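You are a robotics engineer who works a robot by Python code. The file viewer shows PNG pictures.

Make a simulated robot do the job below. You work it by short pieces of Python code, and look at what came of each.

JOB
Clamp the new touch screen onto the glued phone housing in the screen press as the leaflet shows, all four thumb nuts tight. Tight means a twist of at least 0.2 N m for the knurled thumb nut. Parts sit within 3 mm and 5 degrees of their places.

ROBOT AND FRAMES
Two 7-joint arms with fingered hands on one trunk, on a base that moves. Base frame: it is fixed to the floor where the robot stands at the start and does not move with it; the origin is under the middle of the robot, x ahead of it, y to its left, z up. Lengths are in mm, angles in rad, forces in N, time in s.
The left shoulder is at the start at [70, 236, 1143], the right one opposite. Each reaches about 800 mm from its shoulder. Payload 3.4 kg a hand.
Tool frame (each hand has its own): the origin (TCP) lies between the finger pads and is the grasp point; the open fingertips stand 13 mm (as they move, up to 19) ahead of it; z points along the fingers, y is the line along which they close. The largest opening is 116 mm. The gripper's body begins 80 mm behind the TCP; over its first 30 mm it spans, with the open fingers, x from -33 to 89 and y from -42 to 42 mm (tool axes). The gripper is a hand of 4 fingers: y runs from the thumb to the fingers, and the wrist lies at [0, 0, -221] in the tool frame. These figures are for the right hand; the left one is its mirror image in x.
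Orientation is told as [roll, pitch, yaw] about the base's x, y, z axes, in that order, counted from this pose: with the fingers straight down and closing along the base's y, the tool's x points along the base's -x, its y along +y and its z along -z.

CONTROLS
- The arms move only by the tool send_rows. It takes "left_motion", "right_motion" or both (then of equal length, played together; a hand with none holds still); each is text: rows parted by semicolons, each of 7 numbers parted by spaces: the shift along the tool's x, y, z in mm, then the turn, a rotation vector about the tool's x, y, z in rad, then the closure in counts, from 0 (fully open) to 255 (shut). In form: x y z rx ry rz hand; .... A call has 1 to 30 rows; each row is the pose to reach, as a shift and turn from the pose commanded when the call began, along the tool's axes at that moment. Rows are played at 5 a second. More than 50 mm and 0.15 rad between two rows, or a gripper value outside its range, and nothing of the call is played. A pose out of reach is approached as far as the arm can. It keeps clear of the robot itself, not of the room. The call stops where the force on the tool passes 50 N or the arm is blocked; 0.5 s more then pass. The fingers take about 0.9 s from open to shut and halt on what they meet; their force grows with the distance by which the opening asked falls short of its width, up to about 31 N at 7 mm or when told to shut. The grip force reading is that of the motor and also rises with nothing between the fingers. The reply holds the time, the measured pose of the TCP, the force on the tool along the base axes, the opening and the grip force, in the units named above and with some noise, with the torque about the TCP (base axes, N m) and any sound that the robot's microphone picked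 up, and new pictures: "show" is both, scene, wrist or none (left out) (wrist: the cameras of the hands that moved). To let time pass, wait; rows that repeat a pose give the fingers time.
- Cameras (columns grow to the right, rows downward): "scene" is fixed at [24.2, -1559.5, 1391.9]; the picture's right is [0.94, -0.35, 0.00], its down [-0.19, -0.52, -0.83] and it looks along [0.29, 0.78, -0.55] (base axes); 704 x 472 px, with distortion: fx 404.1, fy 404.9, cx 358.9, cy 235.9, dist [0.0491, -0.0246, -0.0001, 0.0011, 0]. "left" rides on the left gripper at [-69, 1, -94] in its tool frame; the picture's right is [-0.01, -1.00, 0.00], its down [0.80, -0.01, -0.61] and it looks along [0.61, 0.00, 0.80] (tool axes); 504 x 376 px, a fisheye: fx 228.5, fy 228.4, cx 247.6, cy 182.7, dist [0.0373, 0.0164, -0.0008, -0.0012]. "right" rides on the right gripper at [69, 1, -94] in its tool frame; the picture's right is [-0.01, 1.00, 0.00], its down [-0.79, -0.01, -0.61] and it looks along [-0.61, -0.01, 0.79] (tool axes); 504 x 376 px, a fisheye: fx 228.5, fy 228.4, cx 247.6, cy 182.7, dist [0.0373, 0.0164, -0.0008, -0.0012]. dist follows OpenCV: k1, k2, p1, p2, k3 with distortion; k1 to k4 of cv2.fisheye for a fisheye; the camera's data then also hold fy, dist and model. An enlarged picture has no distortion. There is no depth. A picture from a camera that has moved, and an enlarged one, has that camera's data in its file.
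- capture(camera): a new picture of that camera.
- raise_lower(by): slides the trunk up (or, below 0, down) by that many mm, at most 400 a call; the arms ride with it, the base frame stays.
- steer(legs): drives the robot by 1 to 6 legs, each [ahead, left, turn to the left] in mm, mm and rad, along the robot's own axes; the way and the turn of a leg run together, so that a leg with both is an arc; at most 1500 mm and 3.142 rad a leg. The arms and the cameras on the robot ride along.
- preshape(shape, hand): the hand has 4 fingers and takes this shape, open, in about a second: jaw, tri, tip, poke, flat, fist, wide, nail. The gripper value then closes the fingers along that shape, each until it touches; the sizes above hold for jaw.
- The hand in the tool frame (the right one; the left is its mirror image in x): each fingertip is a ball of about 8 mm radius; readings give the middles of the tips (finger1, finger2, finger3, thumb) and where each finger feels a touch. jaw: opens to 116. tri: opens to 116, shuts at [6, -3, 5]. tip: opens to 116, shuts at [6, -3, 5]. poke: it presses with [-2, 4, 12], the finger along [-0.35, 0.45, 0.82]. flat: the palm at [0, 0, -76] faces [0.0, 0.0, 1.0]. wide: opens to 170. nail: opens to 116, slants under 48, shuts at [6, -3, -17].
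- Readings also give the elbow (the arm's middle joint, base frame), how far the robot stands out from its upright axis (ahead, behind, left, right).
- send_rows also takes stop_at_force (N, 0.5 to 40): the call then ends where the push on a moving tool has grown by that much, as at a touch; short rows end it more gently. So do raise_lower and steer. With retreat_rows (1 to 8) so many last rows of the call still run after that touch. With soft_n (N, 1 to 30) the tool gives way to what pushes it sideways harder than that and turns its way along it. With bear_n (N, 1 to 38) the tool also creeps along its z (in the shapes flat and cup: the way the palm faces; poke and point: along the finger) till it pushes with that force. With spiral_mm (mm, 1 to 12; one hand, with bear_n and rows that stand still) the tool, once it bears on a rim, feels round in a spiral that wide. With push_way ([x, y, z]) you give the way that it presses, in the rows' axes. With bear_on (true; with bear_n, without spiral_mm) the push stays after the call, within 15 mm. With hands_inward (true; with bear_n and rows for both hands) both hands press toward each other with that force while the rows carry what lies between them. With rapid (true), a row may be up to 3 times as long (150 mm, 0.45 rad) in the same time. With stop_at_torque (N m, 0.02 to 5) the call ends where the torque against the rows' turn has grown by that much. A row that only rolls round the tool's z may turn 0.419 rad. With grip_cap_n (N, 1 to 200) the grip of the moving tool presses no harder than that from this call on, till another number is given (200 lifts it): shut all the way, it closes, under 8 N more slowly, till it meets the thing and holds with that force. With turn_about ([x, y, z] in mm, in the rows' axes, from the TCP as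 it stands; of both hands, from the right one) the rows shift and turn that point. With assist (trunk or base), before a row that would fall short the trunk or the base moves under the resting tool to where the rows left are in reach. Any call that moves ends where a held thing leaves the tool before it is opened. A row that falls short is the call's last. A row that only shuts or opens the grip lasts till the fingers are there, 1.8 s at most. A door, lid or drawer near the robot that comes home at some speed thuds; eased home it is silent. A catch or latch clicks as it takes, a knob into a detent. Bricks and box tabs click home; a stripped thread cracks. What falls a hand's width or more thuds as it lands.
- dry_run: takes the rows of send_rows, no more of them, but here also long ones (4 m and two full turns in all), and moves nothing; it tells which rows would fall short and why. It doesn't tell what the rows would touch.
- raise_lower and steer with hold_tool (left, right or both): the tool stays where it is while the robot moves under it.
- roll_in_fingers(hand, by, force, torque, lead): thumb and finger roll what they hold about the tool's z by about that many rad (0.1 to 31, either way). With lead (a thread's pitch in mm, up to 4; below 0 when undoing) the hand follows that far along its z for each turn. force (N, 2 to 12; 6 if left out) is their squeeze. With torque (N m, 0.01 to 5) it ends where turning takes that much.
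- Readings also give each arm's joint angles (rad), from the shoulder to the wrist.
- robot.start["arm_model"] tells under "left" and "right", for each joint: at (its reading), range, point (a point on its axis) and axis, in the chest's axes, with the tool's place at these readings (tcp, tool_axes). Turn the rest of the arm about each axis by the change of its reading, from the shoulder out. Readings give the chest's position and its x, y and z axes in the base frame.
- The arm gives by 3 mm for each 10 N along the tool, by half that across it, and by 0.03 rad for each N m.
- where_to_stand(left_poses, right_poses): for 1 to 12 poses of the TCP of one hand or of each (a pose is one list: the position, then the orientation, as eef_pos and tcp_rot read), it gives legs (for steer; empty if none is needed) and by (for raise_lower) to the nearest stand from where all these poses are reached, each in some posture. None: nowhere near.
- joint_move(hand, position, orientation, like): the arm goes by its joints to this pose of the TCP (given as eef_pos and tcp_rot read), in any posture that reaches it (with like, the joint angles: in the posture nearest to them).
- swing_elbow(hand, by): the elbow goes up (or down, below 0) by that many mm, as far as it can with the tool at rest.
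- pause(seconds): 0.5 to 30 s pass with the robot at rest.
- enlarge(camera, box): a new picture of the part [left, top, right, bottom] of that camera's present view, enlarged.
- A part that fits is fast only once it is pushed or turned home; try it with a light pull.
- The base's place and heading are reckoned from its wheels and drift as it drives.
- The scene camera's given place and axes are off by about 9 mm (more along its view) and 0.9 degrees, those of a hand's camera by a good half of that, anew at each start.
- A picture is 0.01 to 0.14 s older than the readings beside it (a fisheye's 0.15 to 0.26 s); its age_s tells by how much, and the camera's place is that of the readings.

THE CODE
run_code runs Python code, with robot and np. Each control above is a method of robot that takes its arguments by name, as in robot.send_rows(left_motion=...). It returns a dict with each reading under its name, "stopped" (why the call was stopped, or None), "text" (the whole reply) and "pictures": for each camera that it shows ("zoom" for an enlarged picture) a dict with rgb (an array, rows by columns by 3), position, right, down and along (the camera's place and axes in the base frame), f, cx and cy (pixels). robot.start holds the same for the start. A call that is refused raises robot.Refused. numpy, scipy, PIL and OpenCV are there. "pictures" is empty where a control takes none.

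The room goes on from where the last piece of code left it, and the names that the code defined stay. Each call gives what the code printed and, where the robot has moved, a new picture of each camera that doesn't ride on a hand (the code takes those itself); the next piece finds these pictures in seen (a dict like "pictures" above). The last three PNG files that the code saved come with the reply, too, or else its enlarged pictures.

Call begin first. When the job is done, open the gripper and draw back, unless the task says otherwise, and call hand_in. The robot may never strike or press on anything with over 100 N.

Request:
begin()

```text
The code runs in /workdir/runs/start0.
time_s: 0.0
left_eef_pos: [507.0, 41.5, 1073.1]
left_tcp_rot: [-0.001, 0.001, -0.001]
left_force: [0.2, 0.2, 0.1]
left_torque: [-0.03, 0.03, -0.04]
left_finger_gap: 116.0
left_grasp_force: 0.1
left_shape: jaw
left_fingertips: [[-19.2, 65.6, 4.9], [19.3, 66.0, 4.6], [19.4, -66.2, 5.1], [-19.0, -65.7, 5.2]]
left_joint angles: [1.866, 0.272, -1.504, 1.272, -1.339, 1.791, -0.536]
left_elbow: [329.9, 283.6, 1222.6]
right_eef_pos: [346.1, -222.9, 1097.1]
right_tcp_rot: [0.0, 0.0, -0.001]
right_force: [-0.3, 0.9, -0.4]
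right_torque: [-0.01, 0.03, -0.03]
right_finger_gap: 116.0
right_grasp_force: 0.0
right_shape: jaw
right_fingertips: [[18.9, 65.6, 5.4], [-18.2, 65.3, 5.4], [-19.0, -66.7, 5.3], [19.4, -66.0, 5.0]]
right_joint angles: [-0.272, 2.192, 0.766, 2.152, 2.288, -1.552, -0.668]
right_elbow: [136.2, -447.4, 1307.0]
trunk travel left (down, up): [-650.0, 290.0]
robot x, y, heading: [-1.3, -0.5, 0.005]
stands out: [602.0, 263.0, 347.0, 523.0]
chest position: [3.6, -1.3, 1143.2]
chest axes: [[1.0, 0.0, -0.0026], [0.0, 1.0, 0.0008], [0.0026, -0.0008, 1.0]]
at 0 s; pictures: scene
```

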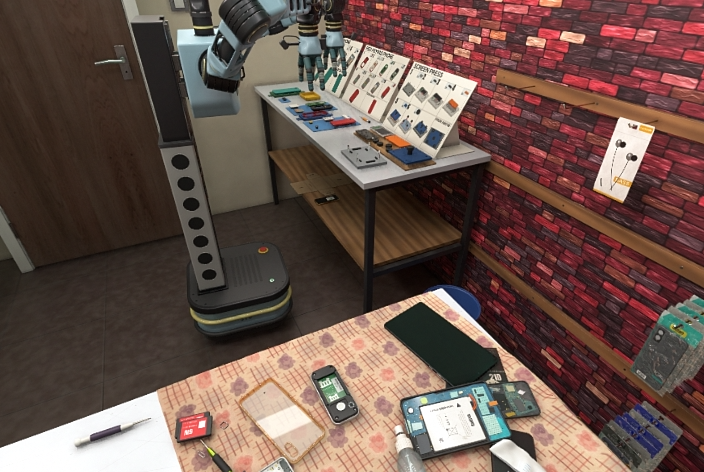

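```python
from PIL import Image
import cv2
def save(p,name): Image.fromarray(p['rgb']).save(name)
r=robot.enlarge(camera='scene',box=[330,50,490,180]); save(r['pictures']['zoom'],'a.png')
r=robot.capture(camera='right'); save(r['pictures']['right'],'b.png'); print(r['text'])
r=robot.capture(camera='left'); save(r['pictures']['left'],'c.png'); print({k:v for k,v in r['pictures']['left'].items() if k!='rgb'})
print(robot.start.keys())
```

```text
taken
{'position': array([ 576.3,   42.3, 1167.4]), 'right': array([ 9.e-03, -1.e+00, -6.e-04]), 'down': array([-0.7934, -0.0074,  0.6086]), 'along': array([-0.6086, -0.005 , -0.7934]), 'f': 228.5, 'cx': 247.6, 'cy': 182.7, 'fy': 228.4, 'dist': array([ 0.0373,  0.0164, -0.0008, -0.0012]), 'model': 'fisheye', 'age_s': 0.206}
dict_keys(['stopped', 'text', 'time_s', 'left_eef_pos', 'left_tcp_rot', 'left_force', 'left_torque', 'left_finger_gap', 'left_grasp_force', 'left_shape', 'left_fingertips', 'left_joint angles', 'left_elbow', 'right_eef_pos', 'right_tcp_rot', 'right_force', 'right_torque', 'right_finger_gap', 'right_grasp_force', 'right_shape', 'right_fingertips', 'right_joint angles', 'right_elbow', 'trunk travel left (down, up)', 'robot x, y, heading', 'stands out', 'chest position', 'chest axes', 'pictures', 'arm_model'])
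at 0 s; pictures: a.png, b.png, c.png
```

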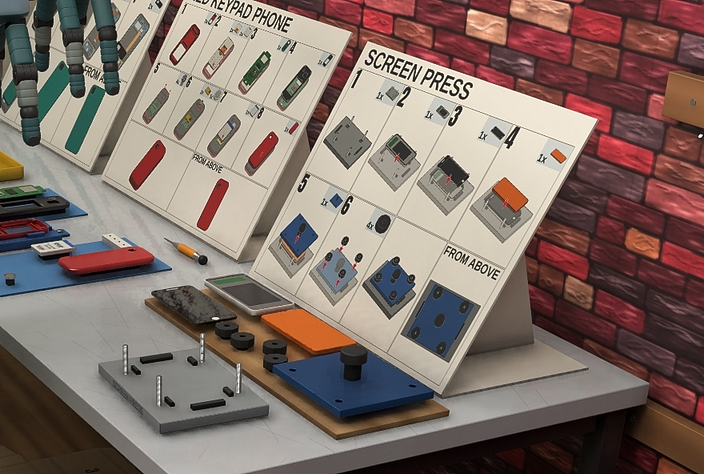

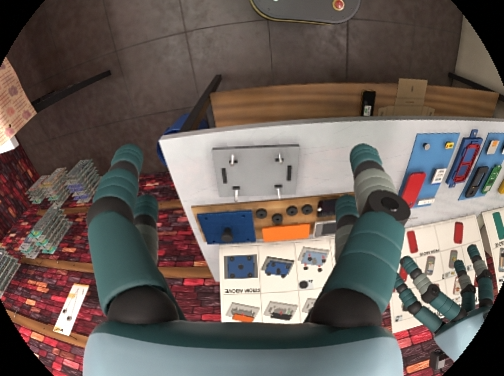

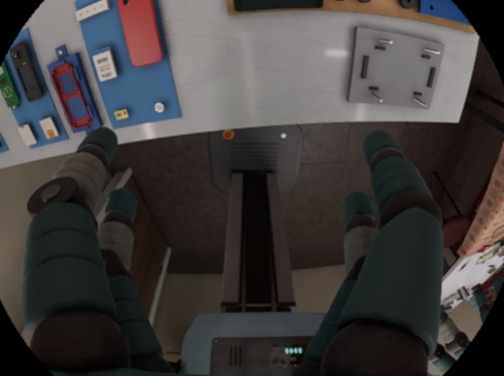

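```python
r=robot.enlarge(camera='scene',box=[385,55,470,120]); save(r['pictures']['zoom'],'a.png')
r=robot.enlarge(camera='scene',box=[380,90,465,155]); save(r['pictures']['zoom'],'b.png')
r=robot.enlarge(camera='right',box=[185,130,365,270]); save(r['pictures']['zoom'],'c.png')
print({k:v for k,v in r['pictures']['zoom'].items() if k!='rgb'})
print(robot.start['arm_model'])
```

```text
{'position': array([ 276.5, -223.6, 1192.9]), 'right': array([0.0091, 1.    , 0.    ]), 'down': array([ 0.7941, -0.0073,  0.6078]), 'along': array([ 0.6078, -0.0055, -0.7941]), 'f': 574.2, 'cx': 168.2, 'cy': 200.1, 'age_s': 0.202}
{'left': {'at': [1.86576, 0.27157, -1.5036, 1.27165, -1.33867, 1.79001, -0.53547], 'range': [[-1.15192, 2.96706], [-0.40143, 2.56563], [-2.56563, 2.56563], [0.03491, 2.51327], [-2.86234, 2.86234], [-2.00713, 2.00713], [-3.00197, 3.00197]], 'point': [[67.1, 170.1, 0.1], [67.1, 237.0, 0.1], [142.6, 259.1, 23.2], [325.7, 282.9, 81.3], [397.3, 216.9, 109.2], [499.9, 43.7, 154.7], [500.1, 43.7, 99.7]], 'axis': [[0.0, -1.0, 0.0008], [-0.2931, 0.0008, 0.9561], [-0.921, -0.2685, -0.2821], [0.3096, -0.0654, -0.9486], [-0.4972, 0.8392, -0.2202], [0.86, 0.5103, 0.0031], [-0.0041, 0.0008, 1.0]], 'slides': [False, False, False, False, False, False, False], 'tcp': [500.8, 43.5, -66.7], 'tool_axes': [[-1.0, -0.0001, -0.0041], [-0.0001, 1.0, -0.0008], [0.0041, -0.0008, -1.0]]}, 'right': {'at': [-0.27192, 2.19301, 0.76637, 2.15286, 2.28848, -1.55212, -0.66864], 'range': [[-1.15192, 2.96706], [-0.40143, 2.56563], [-2.56563, 2.56563], [0.03491, 2.51327], [-2.86234, 2.86234], [-2.00713, 2.00713], [-3.00197, 3.00197]], 'point': [[67.1, -168.2, 0.4], [67.1, -235.1, 0.5], [79.8, -301.8, 46.6], [133.7, -445.7, 164.4], [210.9, -382.6, 181.8], [338.9, -220.7, 178.6], [339.3, -220.8, 123.6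]], 'axis': [[0.0, -1.0, 0.0008], [-0.9639, 0.0002, 0.2661], [0.1551, -0.8122, 0.5624], [-0.5127, 0.4205, 0.7486], [0.6202, 0.7843, -0.0158], [0.7845, -0.6201, 0.0071], [0.0074, -0.0021, -1.0]], 'slides': [False, False, False, False, False, False, False], 'tcp': [340.6, -221.2, -42.9], 'tool_axes': [[-1.0, 0.0003, -0.0074], [0.0004, 1.0, -0.0021], [0.0074, -0.0021, -1.0]]}}
at 0 s; pictures: a.png, b.png, c.png
```

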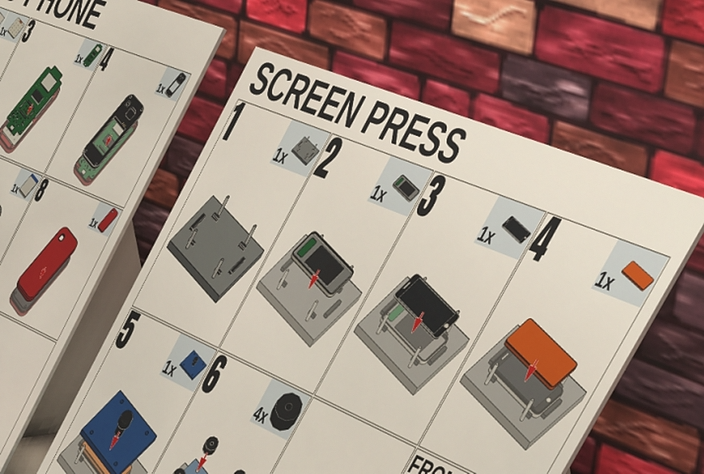

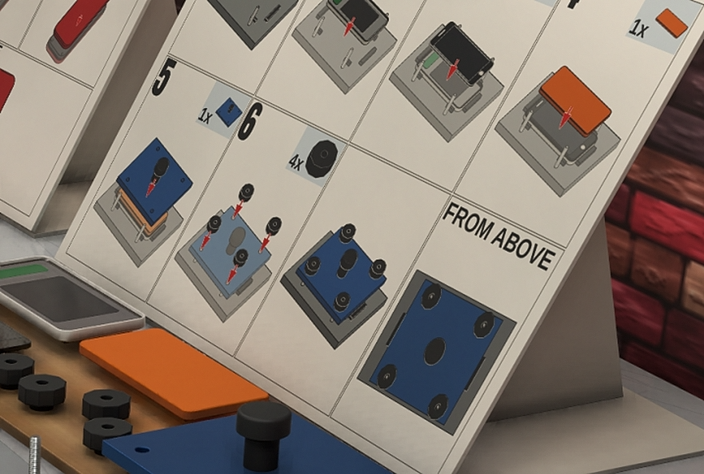

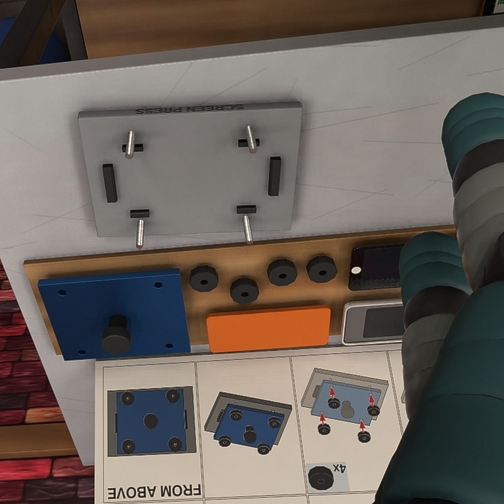

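```python
from scipy.spatial.transform import Rotation as Rot
import time, pickle
np.set_printoptions(precision=2,suppress=True,linewidth=160)
R0=np.diag([-1.,1,-1])
def rpy2R(r): return Rot.from_euler('xyz',r).as_matrix()@R0
def R2rpy(R): return Rot.from_matrix(R@R0.T).as_euler('xyz')
def ray(p,u,v):
    x=(u-p['cx'])/p['f']; y=(v-p['cy'])/p.get('fy',p['f'])
    d=p.get('dist',None)
    if d is not None:
        K=np.array([[p['f'],0,p['cx']],[0,p.get('fy',p['f']),p['cy']],[0,0,1.]])
        pt=np.array([[[u,v]]],float)
        if p.get('model')=='fisheye': x,y=cv2.fisheye.undistortPoints(pt,K,np.array(d,float))[0,0]
        else: x,y=cv2.undistortPoints(pt,K,np.array(d,float))[0,0]
    w=np.array(p['right'])*x+np.array(p['down'])*y+np.array(p['along'])
    return np.array(p['position'],float), w/np.linalg.norm(w)
def onz(p,u,v,z):
    o,w=ray(p,u,v); return o+w*(z-o[2])/w[2]
def tri(obs):
    A=np.zeros((3,3));b=np.zeros(3);rs=[]
    for p,u,v in obs:
        o,w=ray(p,u,v);M=np.eye(3)-np.outer(w,w);A+=M;b+=M@o;rs.append((o,M))
    X=np.linalg.solve(A,b)
    return X,np.array([np.linalg.norm(M@(X-o)) for o,M in rs])
def proj(p,X):
    X=np.atleast_2d(X)-np.array(p['position'])
    c=np.stack([X@np.array(p['right']),X@np.array(p['down']),X@np.array(p['along'])],1)
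    d=p.get('dist',None)
    K=np.array([[p['f'],0,p['cx']],[0,p.get('fy',p['f']),p['cy']],[0,0,1.]])
    if d is None: return (c[:,:2]/c[:,2:])*[K[0,0],K[1,1]]+[K[0,2],K[1,2]]
    if p.get('model')=='fisheye': return cv2.fisheye.distortPoints((c[:,:2]/c[:,2:])[None],K,np.array(d,float))[0]
    return cv2.projectPoints(c,np.zeros(3),np.zeros(3),K,np.array(d,float))[0][:,0]
zr=r['pictures']['zoom']
zs=robot.enlarge(camera='scene',box=[330,50,490,180])['pictures']['zoom']
print({k:v for k,v in zs.items() if k!='rgb'})
# base corners
for a,b in [((79,113),(160,424)),((302,103),(97,364)),((96,235),(269,406)),((132,133),(159,377)),((250,127),(125,346))]:
    print(tri([(zr,*a),(zs,*b)]))
```

```text
{'position': array([   24.2, -1559.5,  1391.9]), 'right': array([ 0.94, -0.35,  0.  ]), 'down': array([-0.19, -0.52, -0.83]), 'along': array([ 0.29,  0.78, -0.55]), 'f': 1490.9, 'cx': 164.9, 'cy': 678.1, 'age_s': 0.096}
(array([ 491.04, -294.77,  794.84]), array([3.26, 3.26]))
(array([ 484.01, -121.69,  793.02]), array([4.04, 4.04]))
(array([ 610.26, -291.45,  797.34]), array([6.35, 6.35]))
(array([ 500.01, -252.94,  822.49]), array([2.81, 2.81]))
(array([ 494.87, -165.22,  823.65]), array([2.71, 2.71]))
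at 0 s; pictures: 008_zoom.png
```

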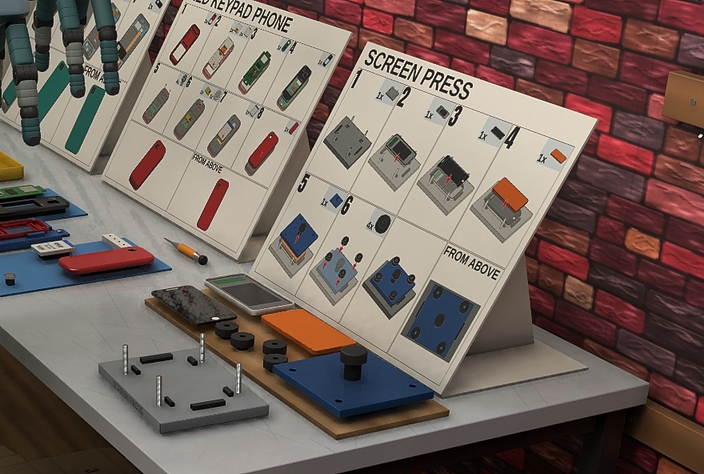

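```python
S={'r':robot.start}
def upd(r): 
    if 'right_eef_pos' in r: S['r']=r
    return r
def pose(h='right'):
    r=S['r']; return np.array(r[h+'_eef_pos'],float), rpy2R(r[h+'_tcp_rot'])
G={'right':0,'left':0}
def brief(r,h='right'):
    print('t',r.get('time_s'),'stop',r.get('stopped'),'pos',r[h+'_eef_pos'],'rot',r[h+'_tcp_rot'],'F',r[h+'_force'],'T',r[h+'_torque'],'gap',r[h+'_finger_gap'],'gf',r[h+'_grasp_force'])
    std=('time_s','left_','right_','trunk travel','robot x','stands out','chest','at ')
    ex=[l for l in r['text'].split('\n') if l.strip() and not l.startswith(std)]
    ex+=[l for l in r['text'].split('\n') if l.startswith(h) and 'touch' in l]
    if ex: print('   ',' | '.join(ex))
def mkrows(p0,Ra,poses):
    out=[]
    for p,R,g in poses:
        d=Ra.T@(np.array(p)-p0); rv=Rot.from_matrix(Ra.T@R).as_rotvec()
        out.append('%.2f %.2f %.2f %.4f %.4f %.4f %d'%(*d,*rv,round(g)))
    return '; '.join(out)
def goto(p=None,rpy=None,h='right',g=None,step=35,astep=0.11,hold=0,quiet=False,dry=False,**kw):
    p0,Ra=pose(h)
    p=p0 if p is None else np.array(p,float)
    Rb=Ra if rpy is None else rpy2R(rpy)
    if g is None: g=G[h]
    rv=Rot.from_matrix(Ra.T@Rb).as_rotvec()
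    n=int(max(1,np.ceil(np.linalg.norm(p-p0)/step),np.ceil(np.linalg.norm(rv)/astep)))
    if n+hold>30: n=30-hold
    poses=[(p0+(p-p0)*i/n,Ra@Rot.from_rotvec(rv*i/n).as_matrix(),g) for i in range(1,n+1)]
    poses+=[poses[-1]]*hold
    rows=mkrows(p0,Ra,poses)
    if dry:
        r=robot.dry_run(**{h+'_motion':rows}); print(r['text']); return r
    G[h]=g
    r=upd(robot.send_rows(**{h+'_motion':rows},**kw))
    if not quiet: brief(r,h)
    return r
print(robot.where_to_stand(right_poses=[[720,-80,800,0,0,1.57],[720,-320,800,0,0,1.57],[548,-208,800,0,0,1.57],[548,-208,950,0,0,1.57],[720,-80,900,0,0,1.57]])['text'])
print(robot.where_to_stand(right_poses=[[720,-80,800,0,0,-1.57],[720,-320,800,0,0,-1.57],[548,-208,800,0,0,-1.57],[548,-208,950,0,0,-1.57],[720,-80,900,0,0,-1.57]])['text'])
goto([380,260,1120],[0,0,0],h='left',dry=True)
goto([500,-180,1020],[0,0,0],h='right',dry=True)
```

```text
legs: [[225.0, 0.0, 0.0]]
by: 0.0
legs: [[225.0, 0.0, 0.0]]
by: 0.0
every row is in reach
left fingertips at the last pose, as now bent (base frame): [[397.0, 327.0, 1117.0], [359.0, 327.0, 1117.0], [359.0, 195.0, 1116.0], [397.0, 195.0, 1116.0]]
every row is in reach
right fingertips at the last pose, as now bent (base frame): [[480.0, -113.0, 1017.0], [518.0, -113.0, 1017.0], [518.0, -245.0, 1017.0], [480.0, -245.0, 1017.0]]
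at 0 s; pictures: scene
```

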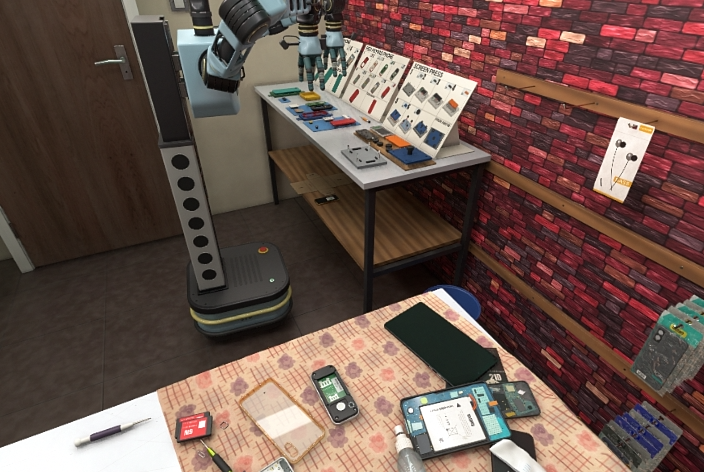

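```python
sc=seen['scene']
print('leg foot',onz(sc,367,313,0),'table corner',onz(sc,360,184,785),onz(sc,254,86,785),onz(sc,490,155,785))
print('far leg',onz(sc,276,204,0))
for z in (100,150,200,250,300): print(z,'base',onz(sc,290,281,z),onz(sc,276,246,z),'shelf',onz(sc,368,266,z),onz(sc,269,152,z))
goto([330,280,1130],[0,0,0],h='left')
r=robot.enlarge(camera='scene',box=[150,130,450,350])
```

```text
leg foot [ 555.12 -239.96    0.  ] table corner [ 454.04 -410.92  785.  ] [ 314.4  1035.61  785.  ] [1007.3  -354.33  785.  ]
far leg [345.18 985.14   0.  ]
100 base [240.9    3.72 100.  ] [232.46 327.05 100.  ] shelf [645.91 -18.72 100.  ] [ 434.76 1704.57  100.  ]
150 base [232.52 -56.78 150.  ] [224.4  254.04 150.  ] shelf [621.85 -78.35 150.  ] [ 418.87 1578.24  150.  ]
200 base [ 224.13 -117.28  200.  ] [216.34 181.02 200.  ] shelf [ 597.78 -137.99  200.  ] [ 402.98 1451.91  200.  ]
250 base [ 215.74 -177.78  250.  ] [208.28 108.01 250.  ] shelf [ 573.72 -197.62  250.  ] [ 387.09 1325.59  250.  ]
300 base [ 207.36 -238.28  300.  ] [200.22  34.99 300.  ] shelf [ 549.66 -257.25  300.  ] [ 371.2  1199.26  300.  ]
t 3.5 stop None pos [328.5, 280.7, 1129.8] rot [-0.001, 0.001, -0.001] F [-0.1, 0.8, -0.4] T [0.03, 0.03, -0.01] gap 116.0 gf 0.0
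    left joints allow a turn about the tool's z of: [2.269, -3.665]
at 3 s; pictures: scene, 015_zoom.png
```

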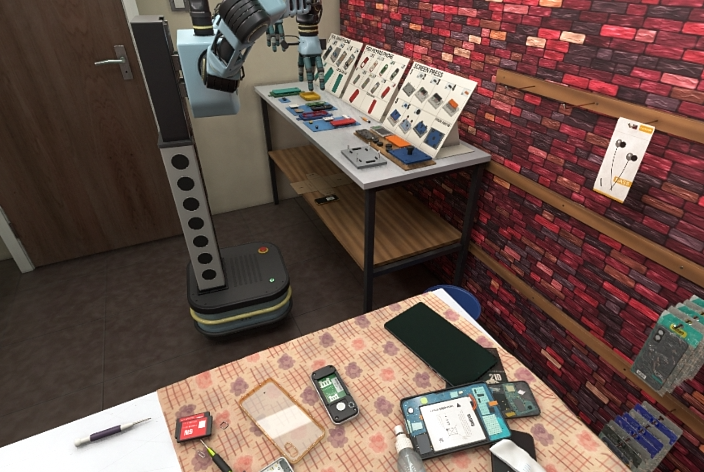

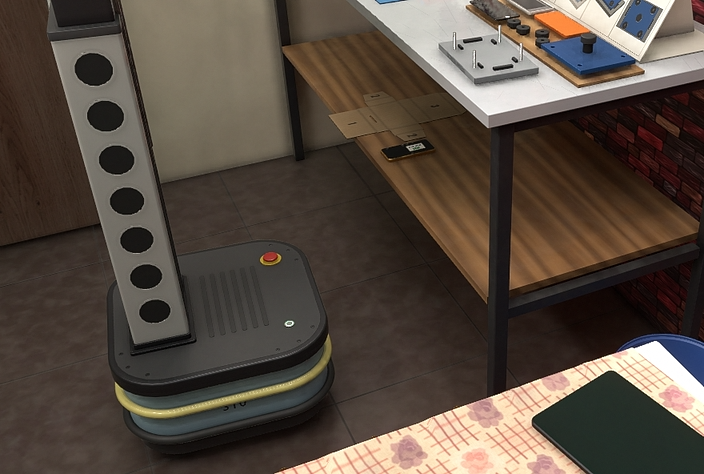

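```python
r=upd(robot.steer(legs=[[190,0,0]])); print(r['text'])
r=robot.capture(camera='right'); save(r['pictures']['right'],'b.png'); P1=r['pictures']['right']
```

```text
time_s: 5.8
left_eef_pos: [514.2, 279.8, 1132.4]
left_tcp_rot: [-0.001, 0.001, 0.001]
left_force: [0.0, 0.7, 0.1]
left_torque: [0.01, 0.02, -0.03]
left_finger_gap: 116.0
left_grasp_force: 0.0
left_shape: jaw
left_fingertips: [[-19.2, 65.6, 4.9], [19.3, 66.0, 4.6], [19.4, -66.2, 5.1], [-19.0, -65.7, 5.2]]
left_joint angles: [2.215, 1.265, -1.524, 2.115, -1.026, 2.014, -0.592]
left_elbow: [341.0, 488.7, 1209.7]
right_eef_pos: [533.1, -222.2, 1099.4]
right_tcp_rot: [0.0, 0.0, 0.001]
right_force: [0.4, -0.6, -0.1]
right_torque: [-0.04, 0.0, 0.02]
right_finger_gap: 116.0
right_grasp_force: 0.0
right_shape: jaw
right_fingertips: [[18.9, 65.6, 5.4], [-18.2, 65.3, 5.4], [-19.0, -66.7, 5.3], [19.4, -66.0, 5.0]]
right_joint angles: [-0.274, 2.196, 0.766, 2.149, 2.288, -1.552, -0.67]
right_elbow: [323.8, -447.1, 1308.5]
trunk travel left (down, up): [-650.0, 290.0]
robot x, y, heading: [182.9, 1.3, -0.002]
stands out: [423.0, 263.0, 554.0, 521.0]
chest position: [188.2, -0.4, 1144.1]
chest axes: [[1.0, 0.0022, -0.0011], [-0.0022, 1.0, -0.0002], [0.0011, 0.0002, 1.0]]
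at 6 s; pictures: scene, b.png
```

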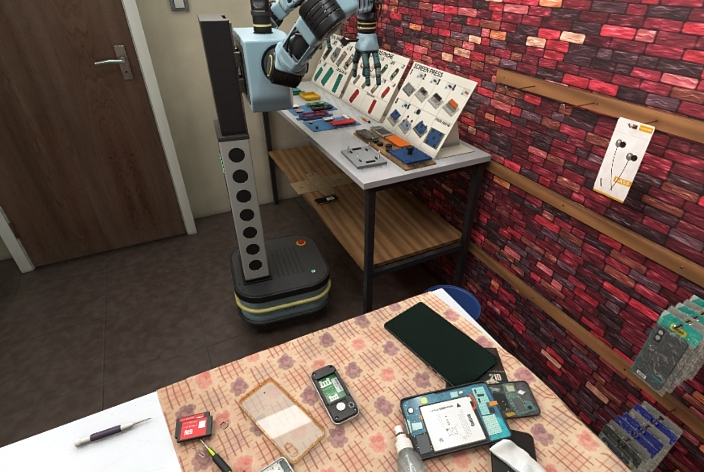

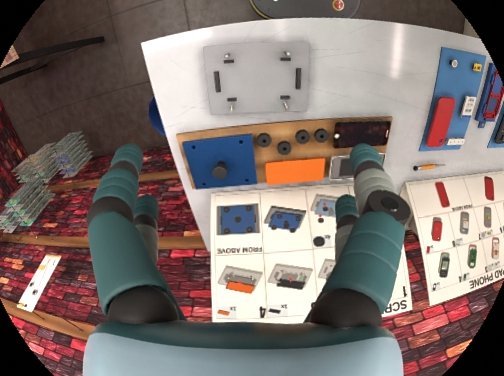

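```python
goto([640,-150,1050],[0,-0.35,0])
def cap(name='b.png',cam='right'):
    p=robot.capture(camera=cam)['pictures'][cam]
    if name: save(p,name)
    return p
def zoom(box,name=None,cam='right',flip=False):
    p=robot.enlarge(camera=cam,box=[int(round(b)) for b in box])['pictures']['zoom']
    if name: Image.fromarray(p['rgb'][::-1,::-1] if flip else p['rgb']).save(name)
    return p
P2=cap()
```

```text
t 7.4 stop None pos [639.6, -150.1, 1048.8] rot [0.002, -0.349, 0.004] F [0.4, 0.6, 1.2] T [0.05, 0.01, 0.01] gap 116.0 gf 0.0
    right joints allow a turn about the tool's z of: [3.491, -2.618]
at 7 s; pictures: scene, b.png
```

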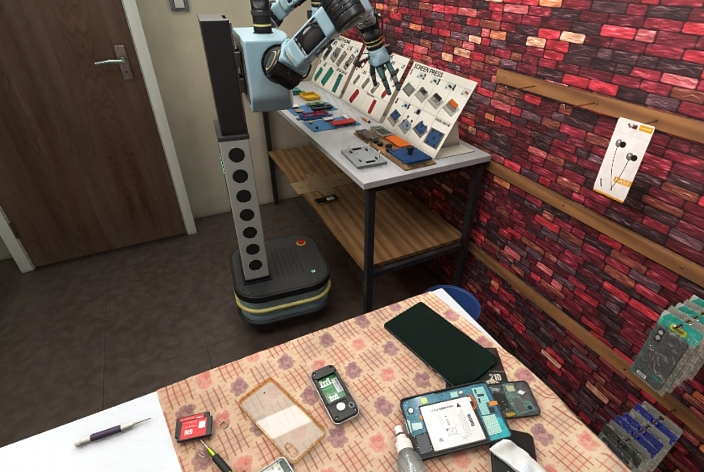

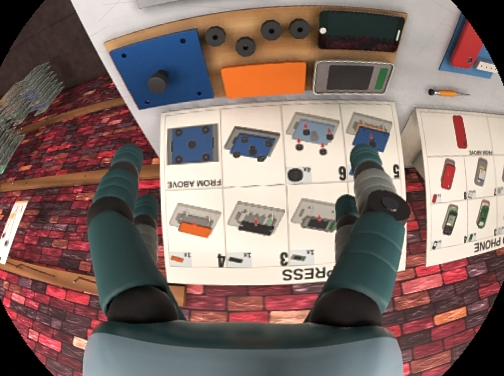

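```python
goto([680,-100,1030],[0,-0.4,0])
P3=cap()
```

```text
t 8.5 stop None pos [678.3, -100.2, 1030.1] rot [-0.004, -0.401, -0.002] F [1.1, 0.6, 0.3] T [-0.02, -0.01, 0.0] gap 116.0 gf 0.0
    right joints allow a turn about the tool's z of: [3.142, -2.618]
at 9 s; pictures: scene, b.png
```

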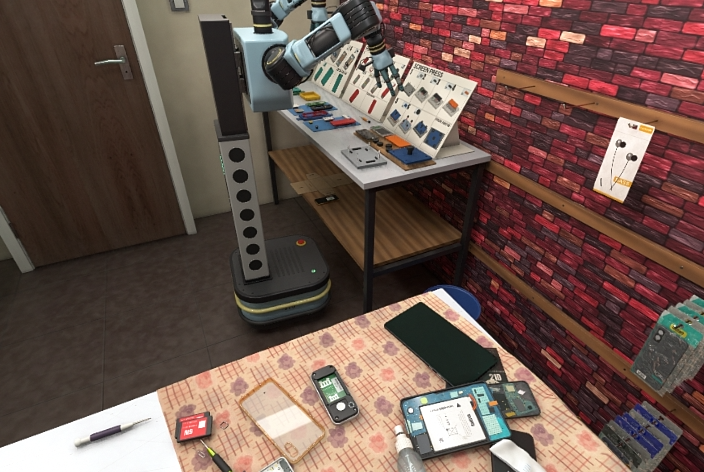

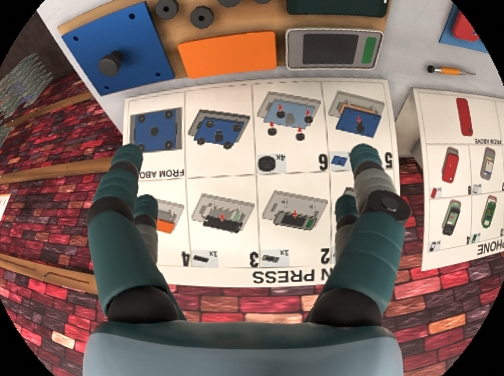

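```python
zoom([256,180,336,268],'a.png',flip=True);zoom([186,180,266,268],'b.png',flip=True);zoom([255,80,395,180],'c.png',flip=True)
```

```text
at 9 s; pictures: a.png, b.png, c.png
```

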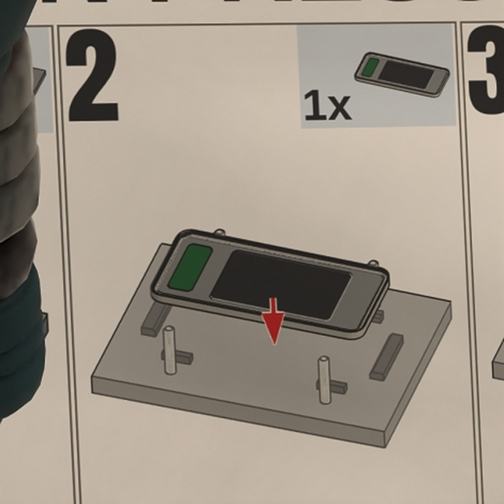

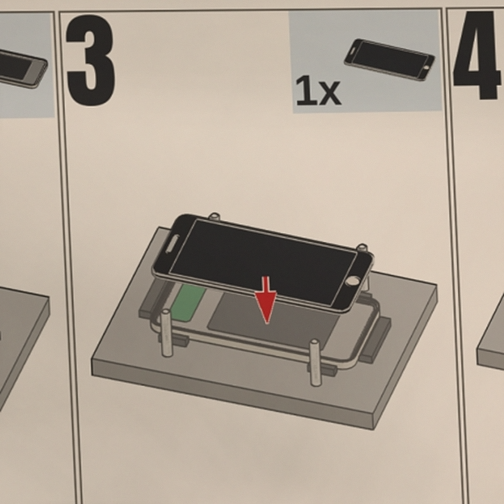

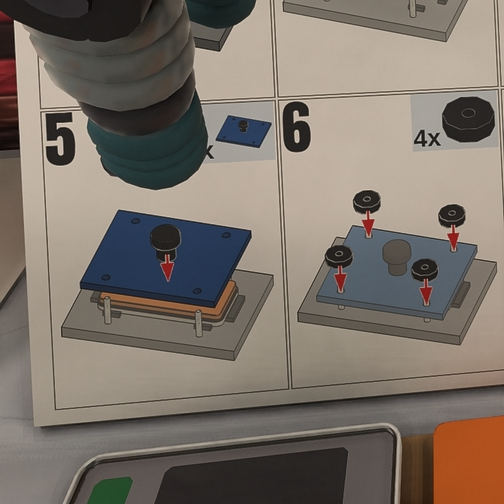

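```python
zoom([180,85,260,175],'a.png',flip=True)
goto([680,-170,1030],[0,-0.4,0])
P4=cap('d.png')
zoom([160,85,250,185],'b.png',flip=True);zoom([165,180,255,280],'c.png',flip=True)
```

```text
t 10.4 stop None pos [680.9, -171.5, 1029.7] rot [-0.003, -0.401, -0.002] F [1.1, -0.4, 0.4] T [0.01, 0.01, 0.01] gap 116.0 gf 0.0
    right joints allow a turn about the tool's z of: [3.491, -2.443]
at 10 s; pictures: scene, d.png, b.png, c.png
```

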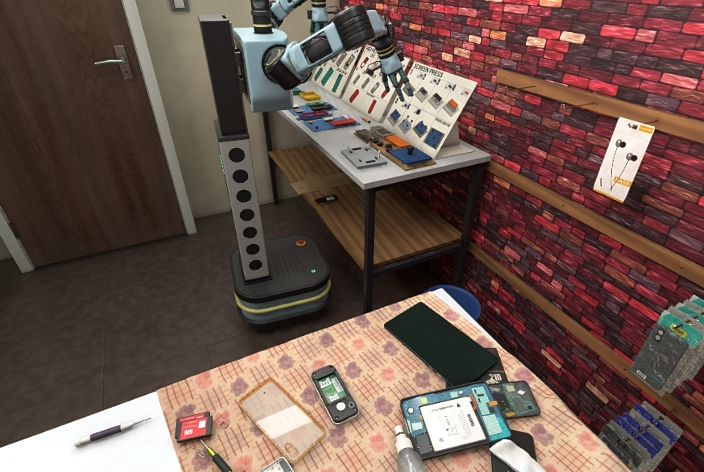

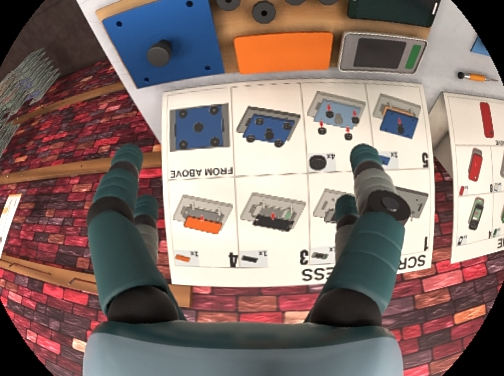

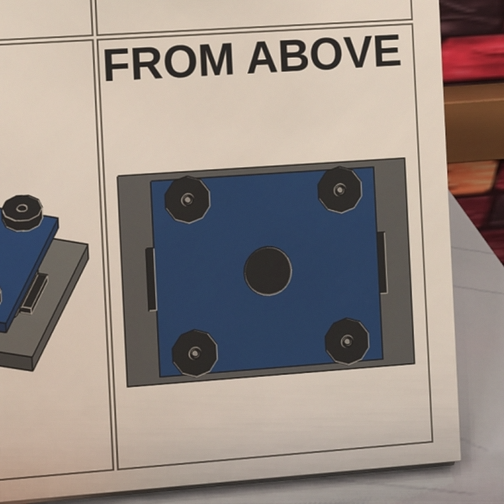

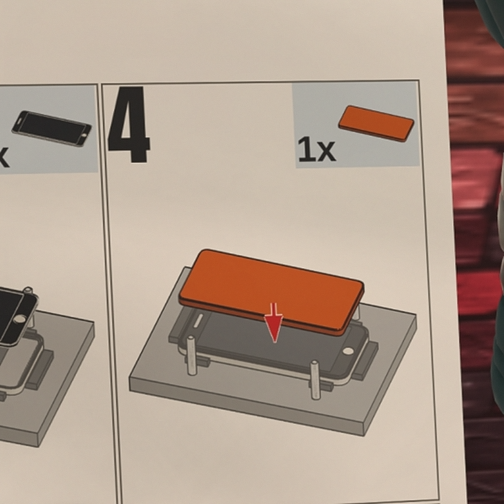

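```python
goto([680,-20,1030],[0,-0.4,0])
P5=cap('a.png')
zoom([225,170,335,280],'b.png',flip=True);zoom([170,0,330,100],'c.png',flip=True)
```

```text
t 11.8 stop None pos [679.8, -76.3, 1030.5] rot [0.002, -0.404, 0.002] F [0.8, 0.3, 0.6] T [0.01, 0.01, 0.02] gap 116.0 gf 0.1
    right hand out of reach, approached as far as the arm can: row 4 (row 4: joint 1, 2 at its end (1 is at the shoulder); short by 28.0 mm and 0.0 rad) | right joints allow a turn about the tool's z of: [3.142, -2.618]
at 12 s; pictures: scene, a.png, b.png, c.png
```

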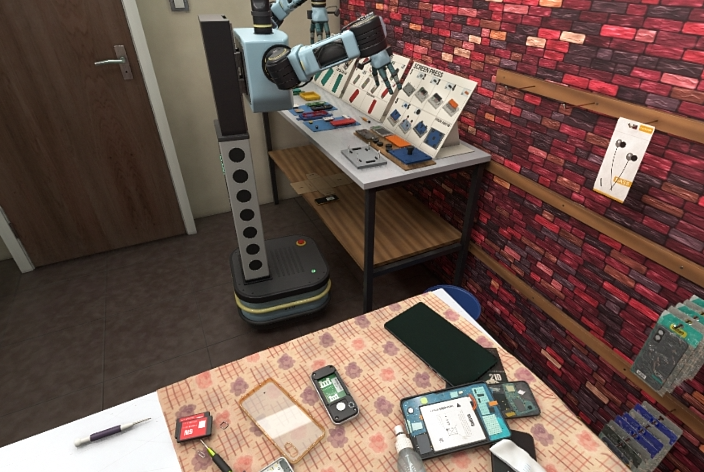

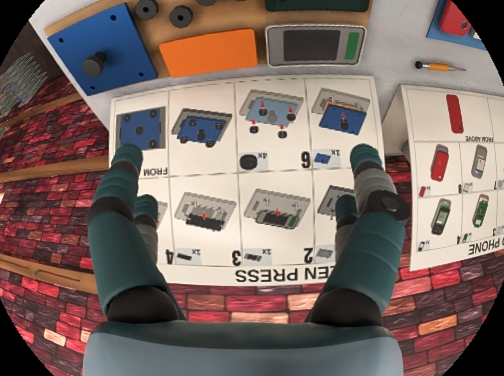

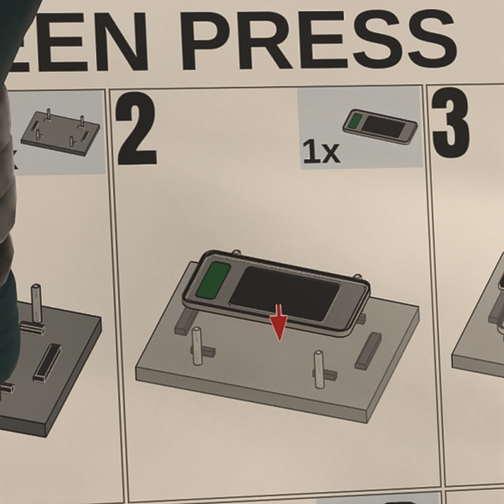

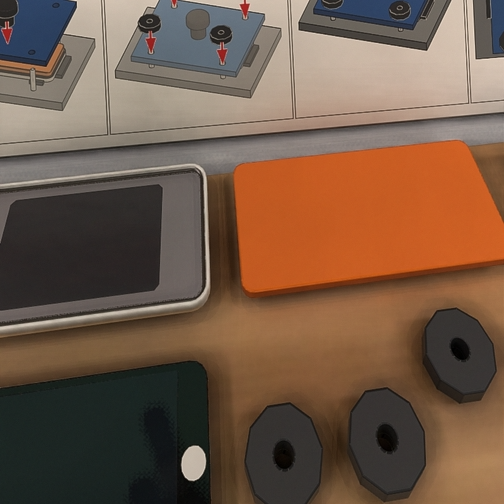

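```python
goto([600,-200,960],[0,0,0])
print(S['r']['right_joint angles'],S['r']['right_elbow'])
V={}
V['a']=cap('a.png')
goto(rpy=[0,0,1.57],dry=True);goto(rpy=[0,0,-1.57],dry=True)
```

```text
t 13.4 stop None pos [599.8, -200.1, 959.8] rot [0.009, 0.001, 0.005] F [-0.2, 0.7, -0.3] T [-0.03, 0.01, -0.02] gap 116.0 gf 0.0
    right joints allow a turn about the tool's z of: [3.665, -2.443]
[-0.899, 2.238, 0.941, 2.073, 1.895, -1.318, -0.574] [414.2, -435.2, 1246.3]
every row is in reach
right fingertips at the last pose, as now bent (base frame): [[534.0, -218.0, 956.0], [534.0, -180.0, 956.0], [666.0, -181.0, 956.0], [666.0, -219.0, 956.0]]
every row is in reach
right fingertips at the last pose, as now bent (base frame): [[666.0, -181.0, 956.0], [666.0, -219.0, 956.0], [534.0, -218.0, 956.0], [534.0, -180.0, 956.0]]
at 13 s; pictures: scene, a.png
```

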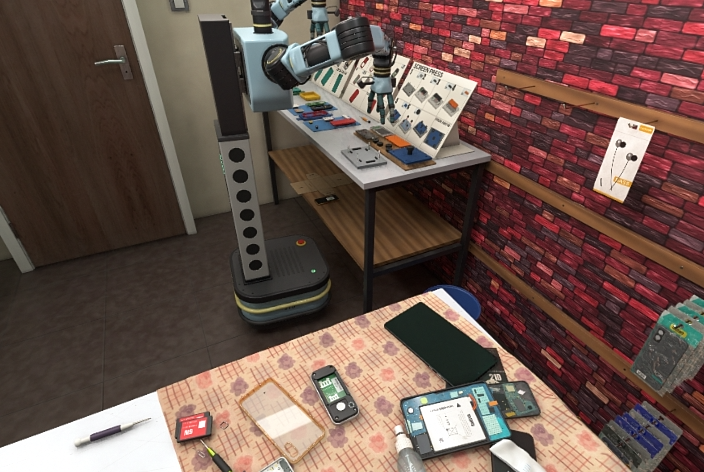

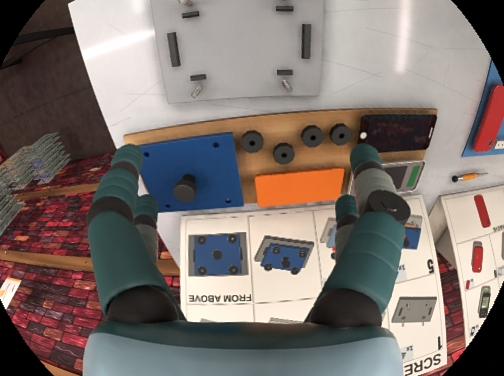

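```python
for i in range(4):
    r=upd(robot.pause(seconds=0.5)); p,R=pose()
    c=cap(None)
    print(p,r['right_tcp_rot'],c['position'],R.T@(c['position']-p),np.round(R.T@c['along'],4),np.round(R.T@c['right'],4), c['along']*1000)
z=zoom([225,100,365,215],'a.png'); z=zoom([130,115,260,225],'b.png');z=zoom([150,0,330,110],'c.png')
```

```text
[ 600.8 -199.1  960.2] [0.007, 0.001, 0.003] [ 531.5 -202.3 1054.6] [ 69.4   -2.33 -94.35] [-0.61 -0.01  0.8 ] [-0.01  1.    0.  ] [ 605.1    0.6 -796.2]
[ 600.8 -199.   960.2] [0.007, 0.001, 0.003] [ 531.5 -202.2 1054.6] [ 69.4   -2.33 -94.35] [-0.61 -0.01  0.8 ] [-0.01  1.    0.  ] [ 605.2    0.6 -796.1]
[ 600.8 -199.   960.2] [0.007, 0.001, 0.003] [ 531.5 -202.2 1054.6] [ 69.4   -2.33 -94.35] [-0.61 -0.01  0.8 ] [-0.01  1.    0.  ] [ 605.2    0.6 -796.1]
[ 600.8 -199.   960.2] [0.007, 0.001, 0.003] [ 531.5 -202.2 1054.6] [ 69.4   -2.33 -94.35] [-0.61 -0.01  0.8 ] [-0.01  1.    0.  ] [ 605.2    0.6 -796.1]
at 15 s; pictures: scene, a.png, b.png, c.png
```

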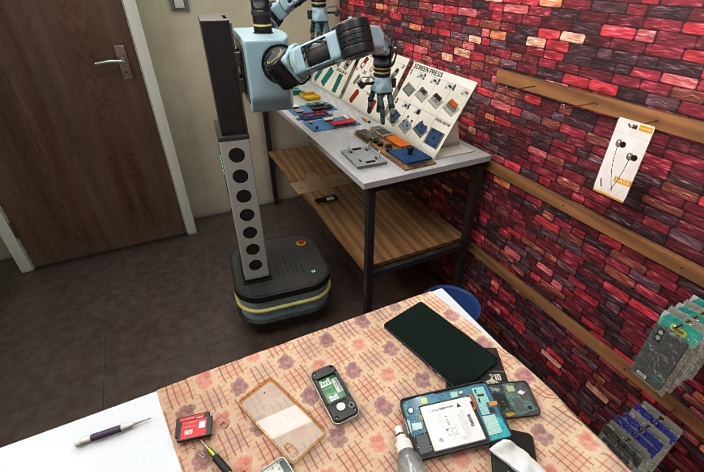

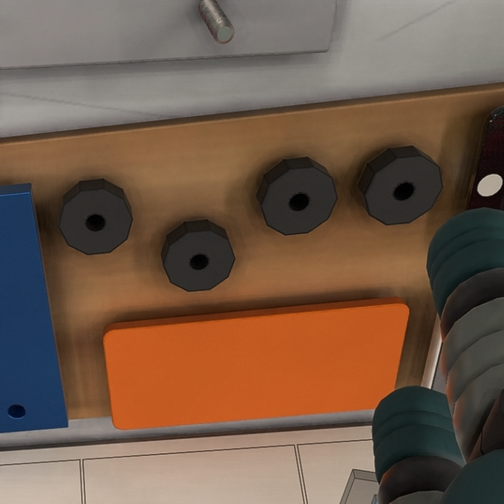

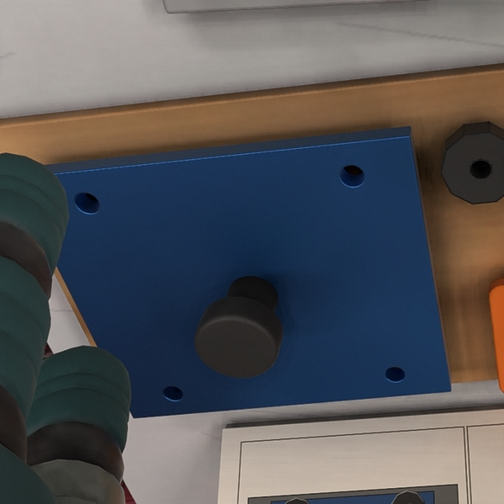

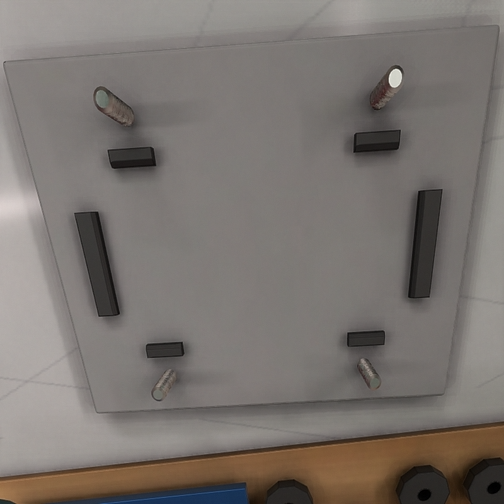

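```python
F0={}
pa=V['a']
for k,(u,v) in dict(n1=(251.5,142),n2=(283.5,154),n3=(312,136.5),n4=(340,134)).items(): F0[k]=onz(pa,u,v,800)
F0['home']=onz(pa,363.5,133,790)
for k,(u,v) in dict(h1=(147,156),h2=(216,145),h3=(228,200)).items(): F0[k]=onz(pa,u,v,795)
for k,(u,v) in dict(s3=(195,94),s4=(289,88)).items(): F0[k]=onz(pa,u,v,825)
print(F0)
def zoomat(X,half=30,name=None,full=None):
    full=full or cap(None)
    u,v=proj(full,X)[0]
    if not(0<=u<504 and 0<=v<376): return None
    l=np.clip(u-half,0,504-2*half); t=np.clip(v-half,0,376-2*half)
    return zoom([l,t,l+2*half,t+2*half],name)
VIEWS=[]
def view(pts,half=42):
    upd(robot.pause(seconds=0.5))
    full=cap(None); d=dict(full=full,pose=pose(),r=S['r'],z={})
    for k,X in pts.items():
        d['z'][k]=zoomat(X,half,full=full)
    VIEWS.append(d); return d
F0['s1']=F0['s3']+[-93,-8,0];F0['s2']=F0['s4']+[-93,-8,0]
view(F0)
goto([560,-150,920],[0,0,0]); view(F0); save(VIEWS[-1]['full'],'a.png')
goto([620,-230,930],[0,0,1.57]); view(F0); save(VIEWS[-1]['full'],'b.png')
goto([620,-130,930],[0,0,0]);
goto([620,-110,930],[0,0,-1.57]); view(F0); save(VIEWS[-1]['full'],'c.png')
for d in VIEWS:
    p,R=d['pose'];c=d['full'];print(R.T@(c['position']-p),1000*R.T@c['along'],1000*R.T@c['right'])
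```

```text
{'n1': array([ 661.75, -193.76,  800.  ]), 'n2': array([ 679.17, -152.28,  800.  ]), 'n3': array([ 653.39, -117.75,  800.  ]), 'n4': array([648.56, -80.58, 800.  ]), 'home': array([649.89, -41.  , 790.  ]), 'h1': array([ 681.02, -337.82,  795.  ]), 'h2': array([ 667.85, -239.12,  795.  ]), 'h3': array([ 761.72, -228.96,  795.  ]), 's3': array([ 591.94, -252.04,  825.  ]), 's4': array([ 586.9 , -156.64,  825.  ])}
t 17.1 stop None pos [559.5, -150.8, 920.4] rot [-0.004, 0.003, -0.004] F [-0.5, -0.5, -0.2] T [-0.02, 0.01, -0.03] gap 116.0 gf 0.0
    right joints allow a turn about the tool's z of: [3.316, -2.618]
t 21.4 stop None pos [619.7, -230.8, 930.0] rot [-0.004, -0.003, 1.573] F [0.1, 0.7, -0.1] T [0.0, -0.04, 0.03] gap 116.0 gf 0.1
    right joints allow a turn about the tool's z of: [5.411, -0.698]
t 25.4 stop None pos [619.2, -127.4, 928.8] rot [-0.006, 0.0, -0.002] F [-0.1, -0.3, 0.5] T [0.0, -0.02, -0.04] gap 116.0 gf 0.1
    right joints allow a turn about the tool's z of: [3.491, -2.443]
t 29.1 stop None pos [620.0, -113.1, 932.2] rot [0.001, 0.007, -1.57] F [0.5, 0.2, -0.4] T [0.03, -0.01, -0.01] gap 116.0 gf 0.0
    right joints allow a turn about the tool's z of: [1.745, -4.189]
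[ 69.4   -2.33 -94.35] [-605.99   -6.78  795.57] [ -9.19 999.99   1.59]
[ 67.77   0.05 -93.56] [-606.52   -6.2   795.1 ] [-10.51 999.95  -0.15]
[ 69.51   0.58 -94.61] [-605.8    -5.56  795.65] [-10.19 999.98  -0.87]
[ 68.55   0.58 -93.32] [-608.05   -7.88  793.86] [-11.2  999.97   1.42]
at 30 s; pictures: scene, a.png, b.png, c.png
```

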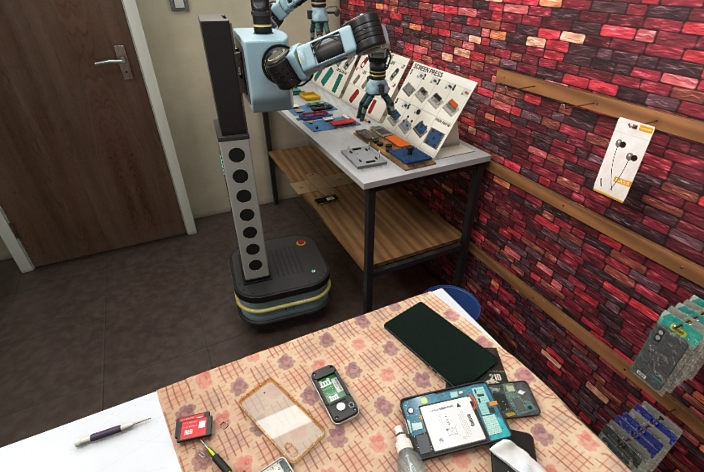

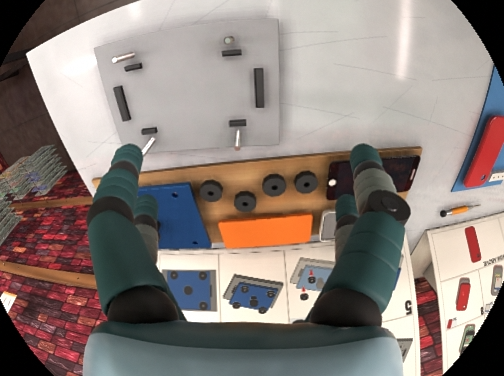

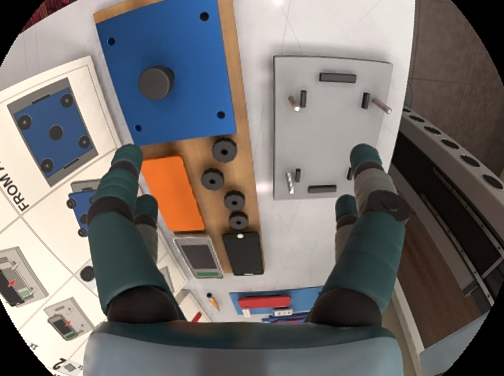

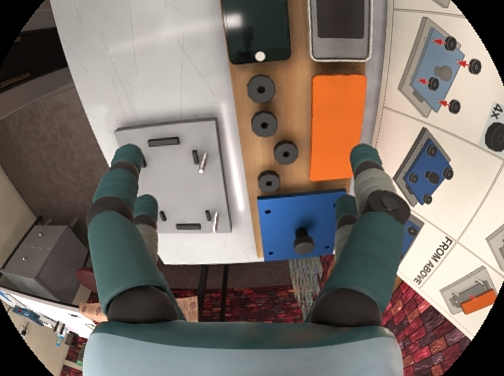

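```python
def sheet(views,keys,F,name,W=126,half=100):
    im=np.zeros((len(views)*W,len(keys)*W,3),np.uint8)
    for i,d in enumerate(views):
        for j,k in enumerate(keys):
            z=d['z'].get(k)
            if z is None: continue
            u,v=proj(z,F[k])[0]
            c=cv2.getRectSubPix(z['rgb'],(2*half,2*half),(float(u),float(v)))
            c=cv2.resize(c,(W,W),interpolation=cv2.INTER_AREA)
            cv2.drawMarker(c,(W//2,W//2),(255,0,0),cv2.MARKER_CROSS,8,1)
            im[i*W:(i+1)*W,j*W:(j+1)*W]=c
    Image.fromarray(im).save(name)
sheet(VIEWS,['n1','n2','n3','n4','home'],F0,'a.png',W=200)
sheet(VIEWS,['h1','h2','h3'],F0,'b.png',W=200)
sheet(VIEWS,['s1','s2','s3','s4'],F0,'c.png',W=200)
```

```text
at 30 s; pictures: a.png, b.png, c.png
```

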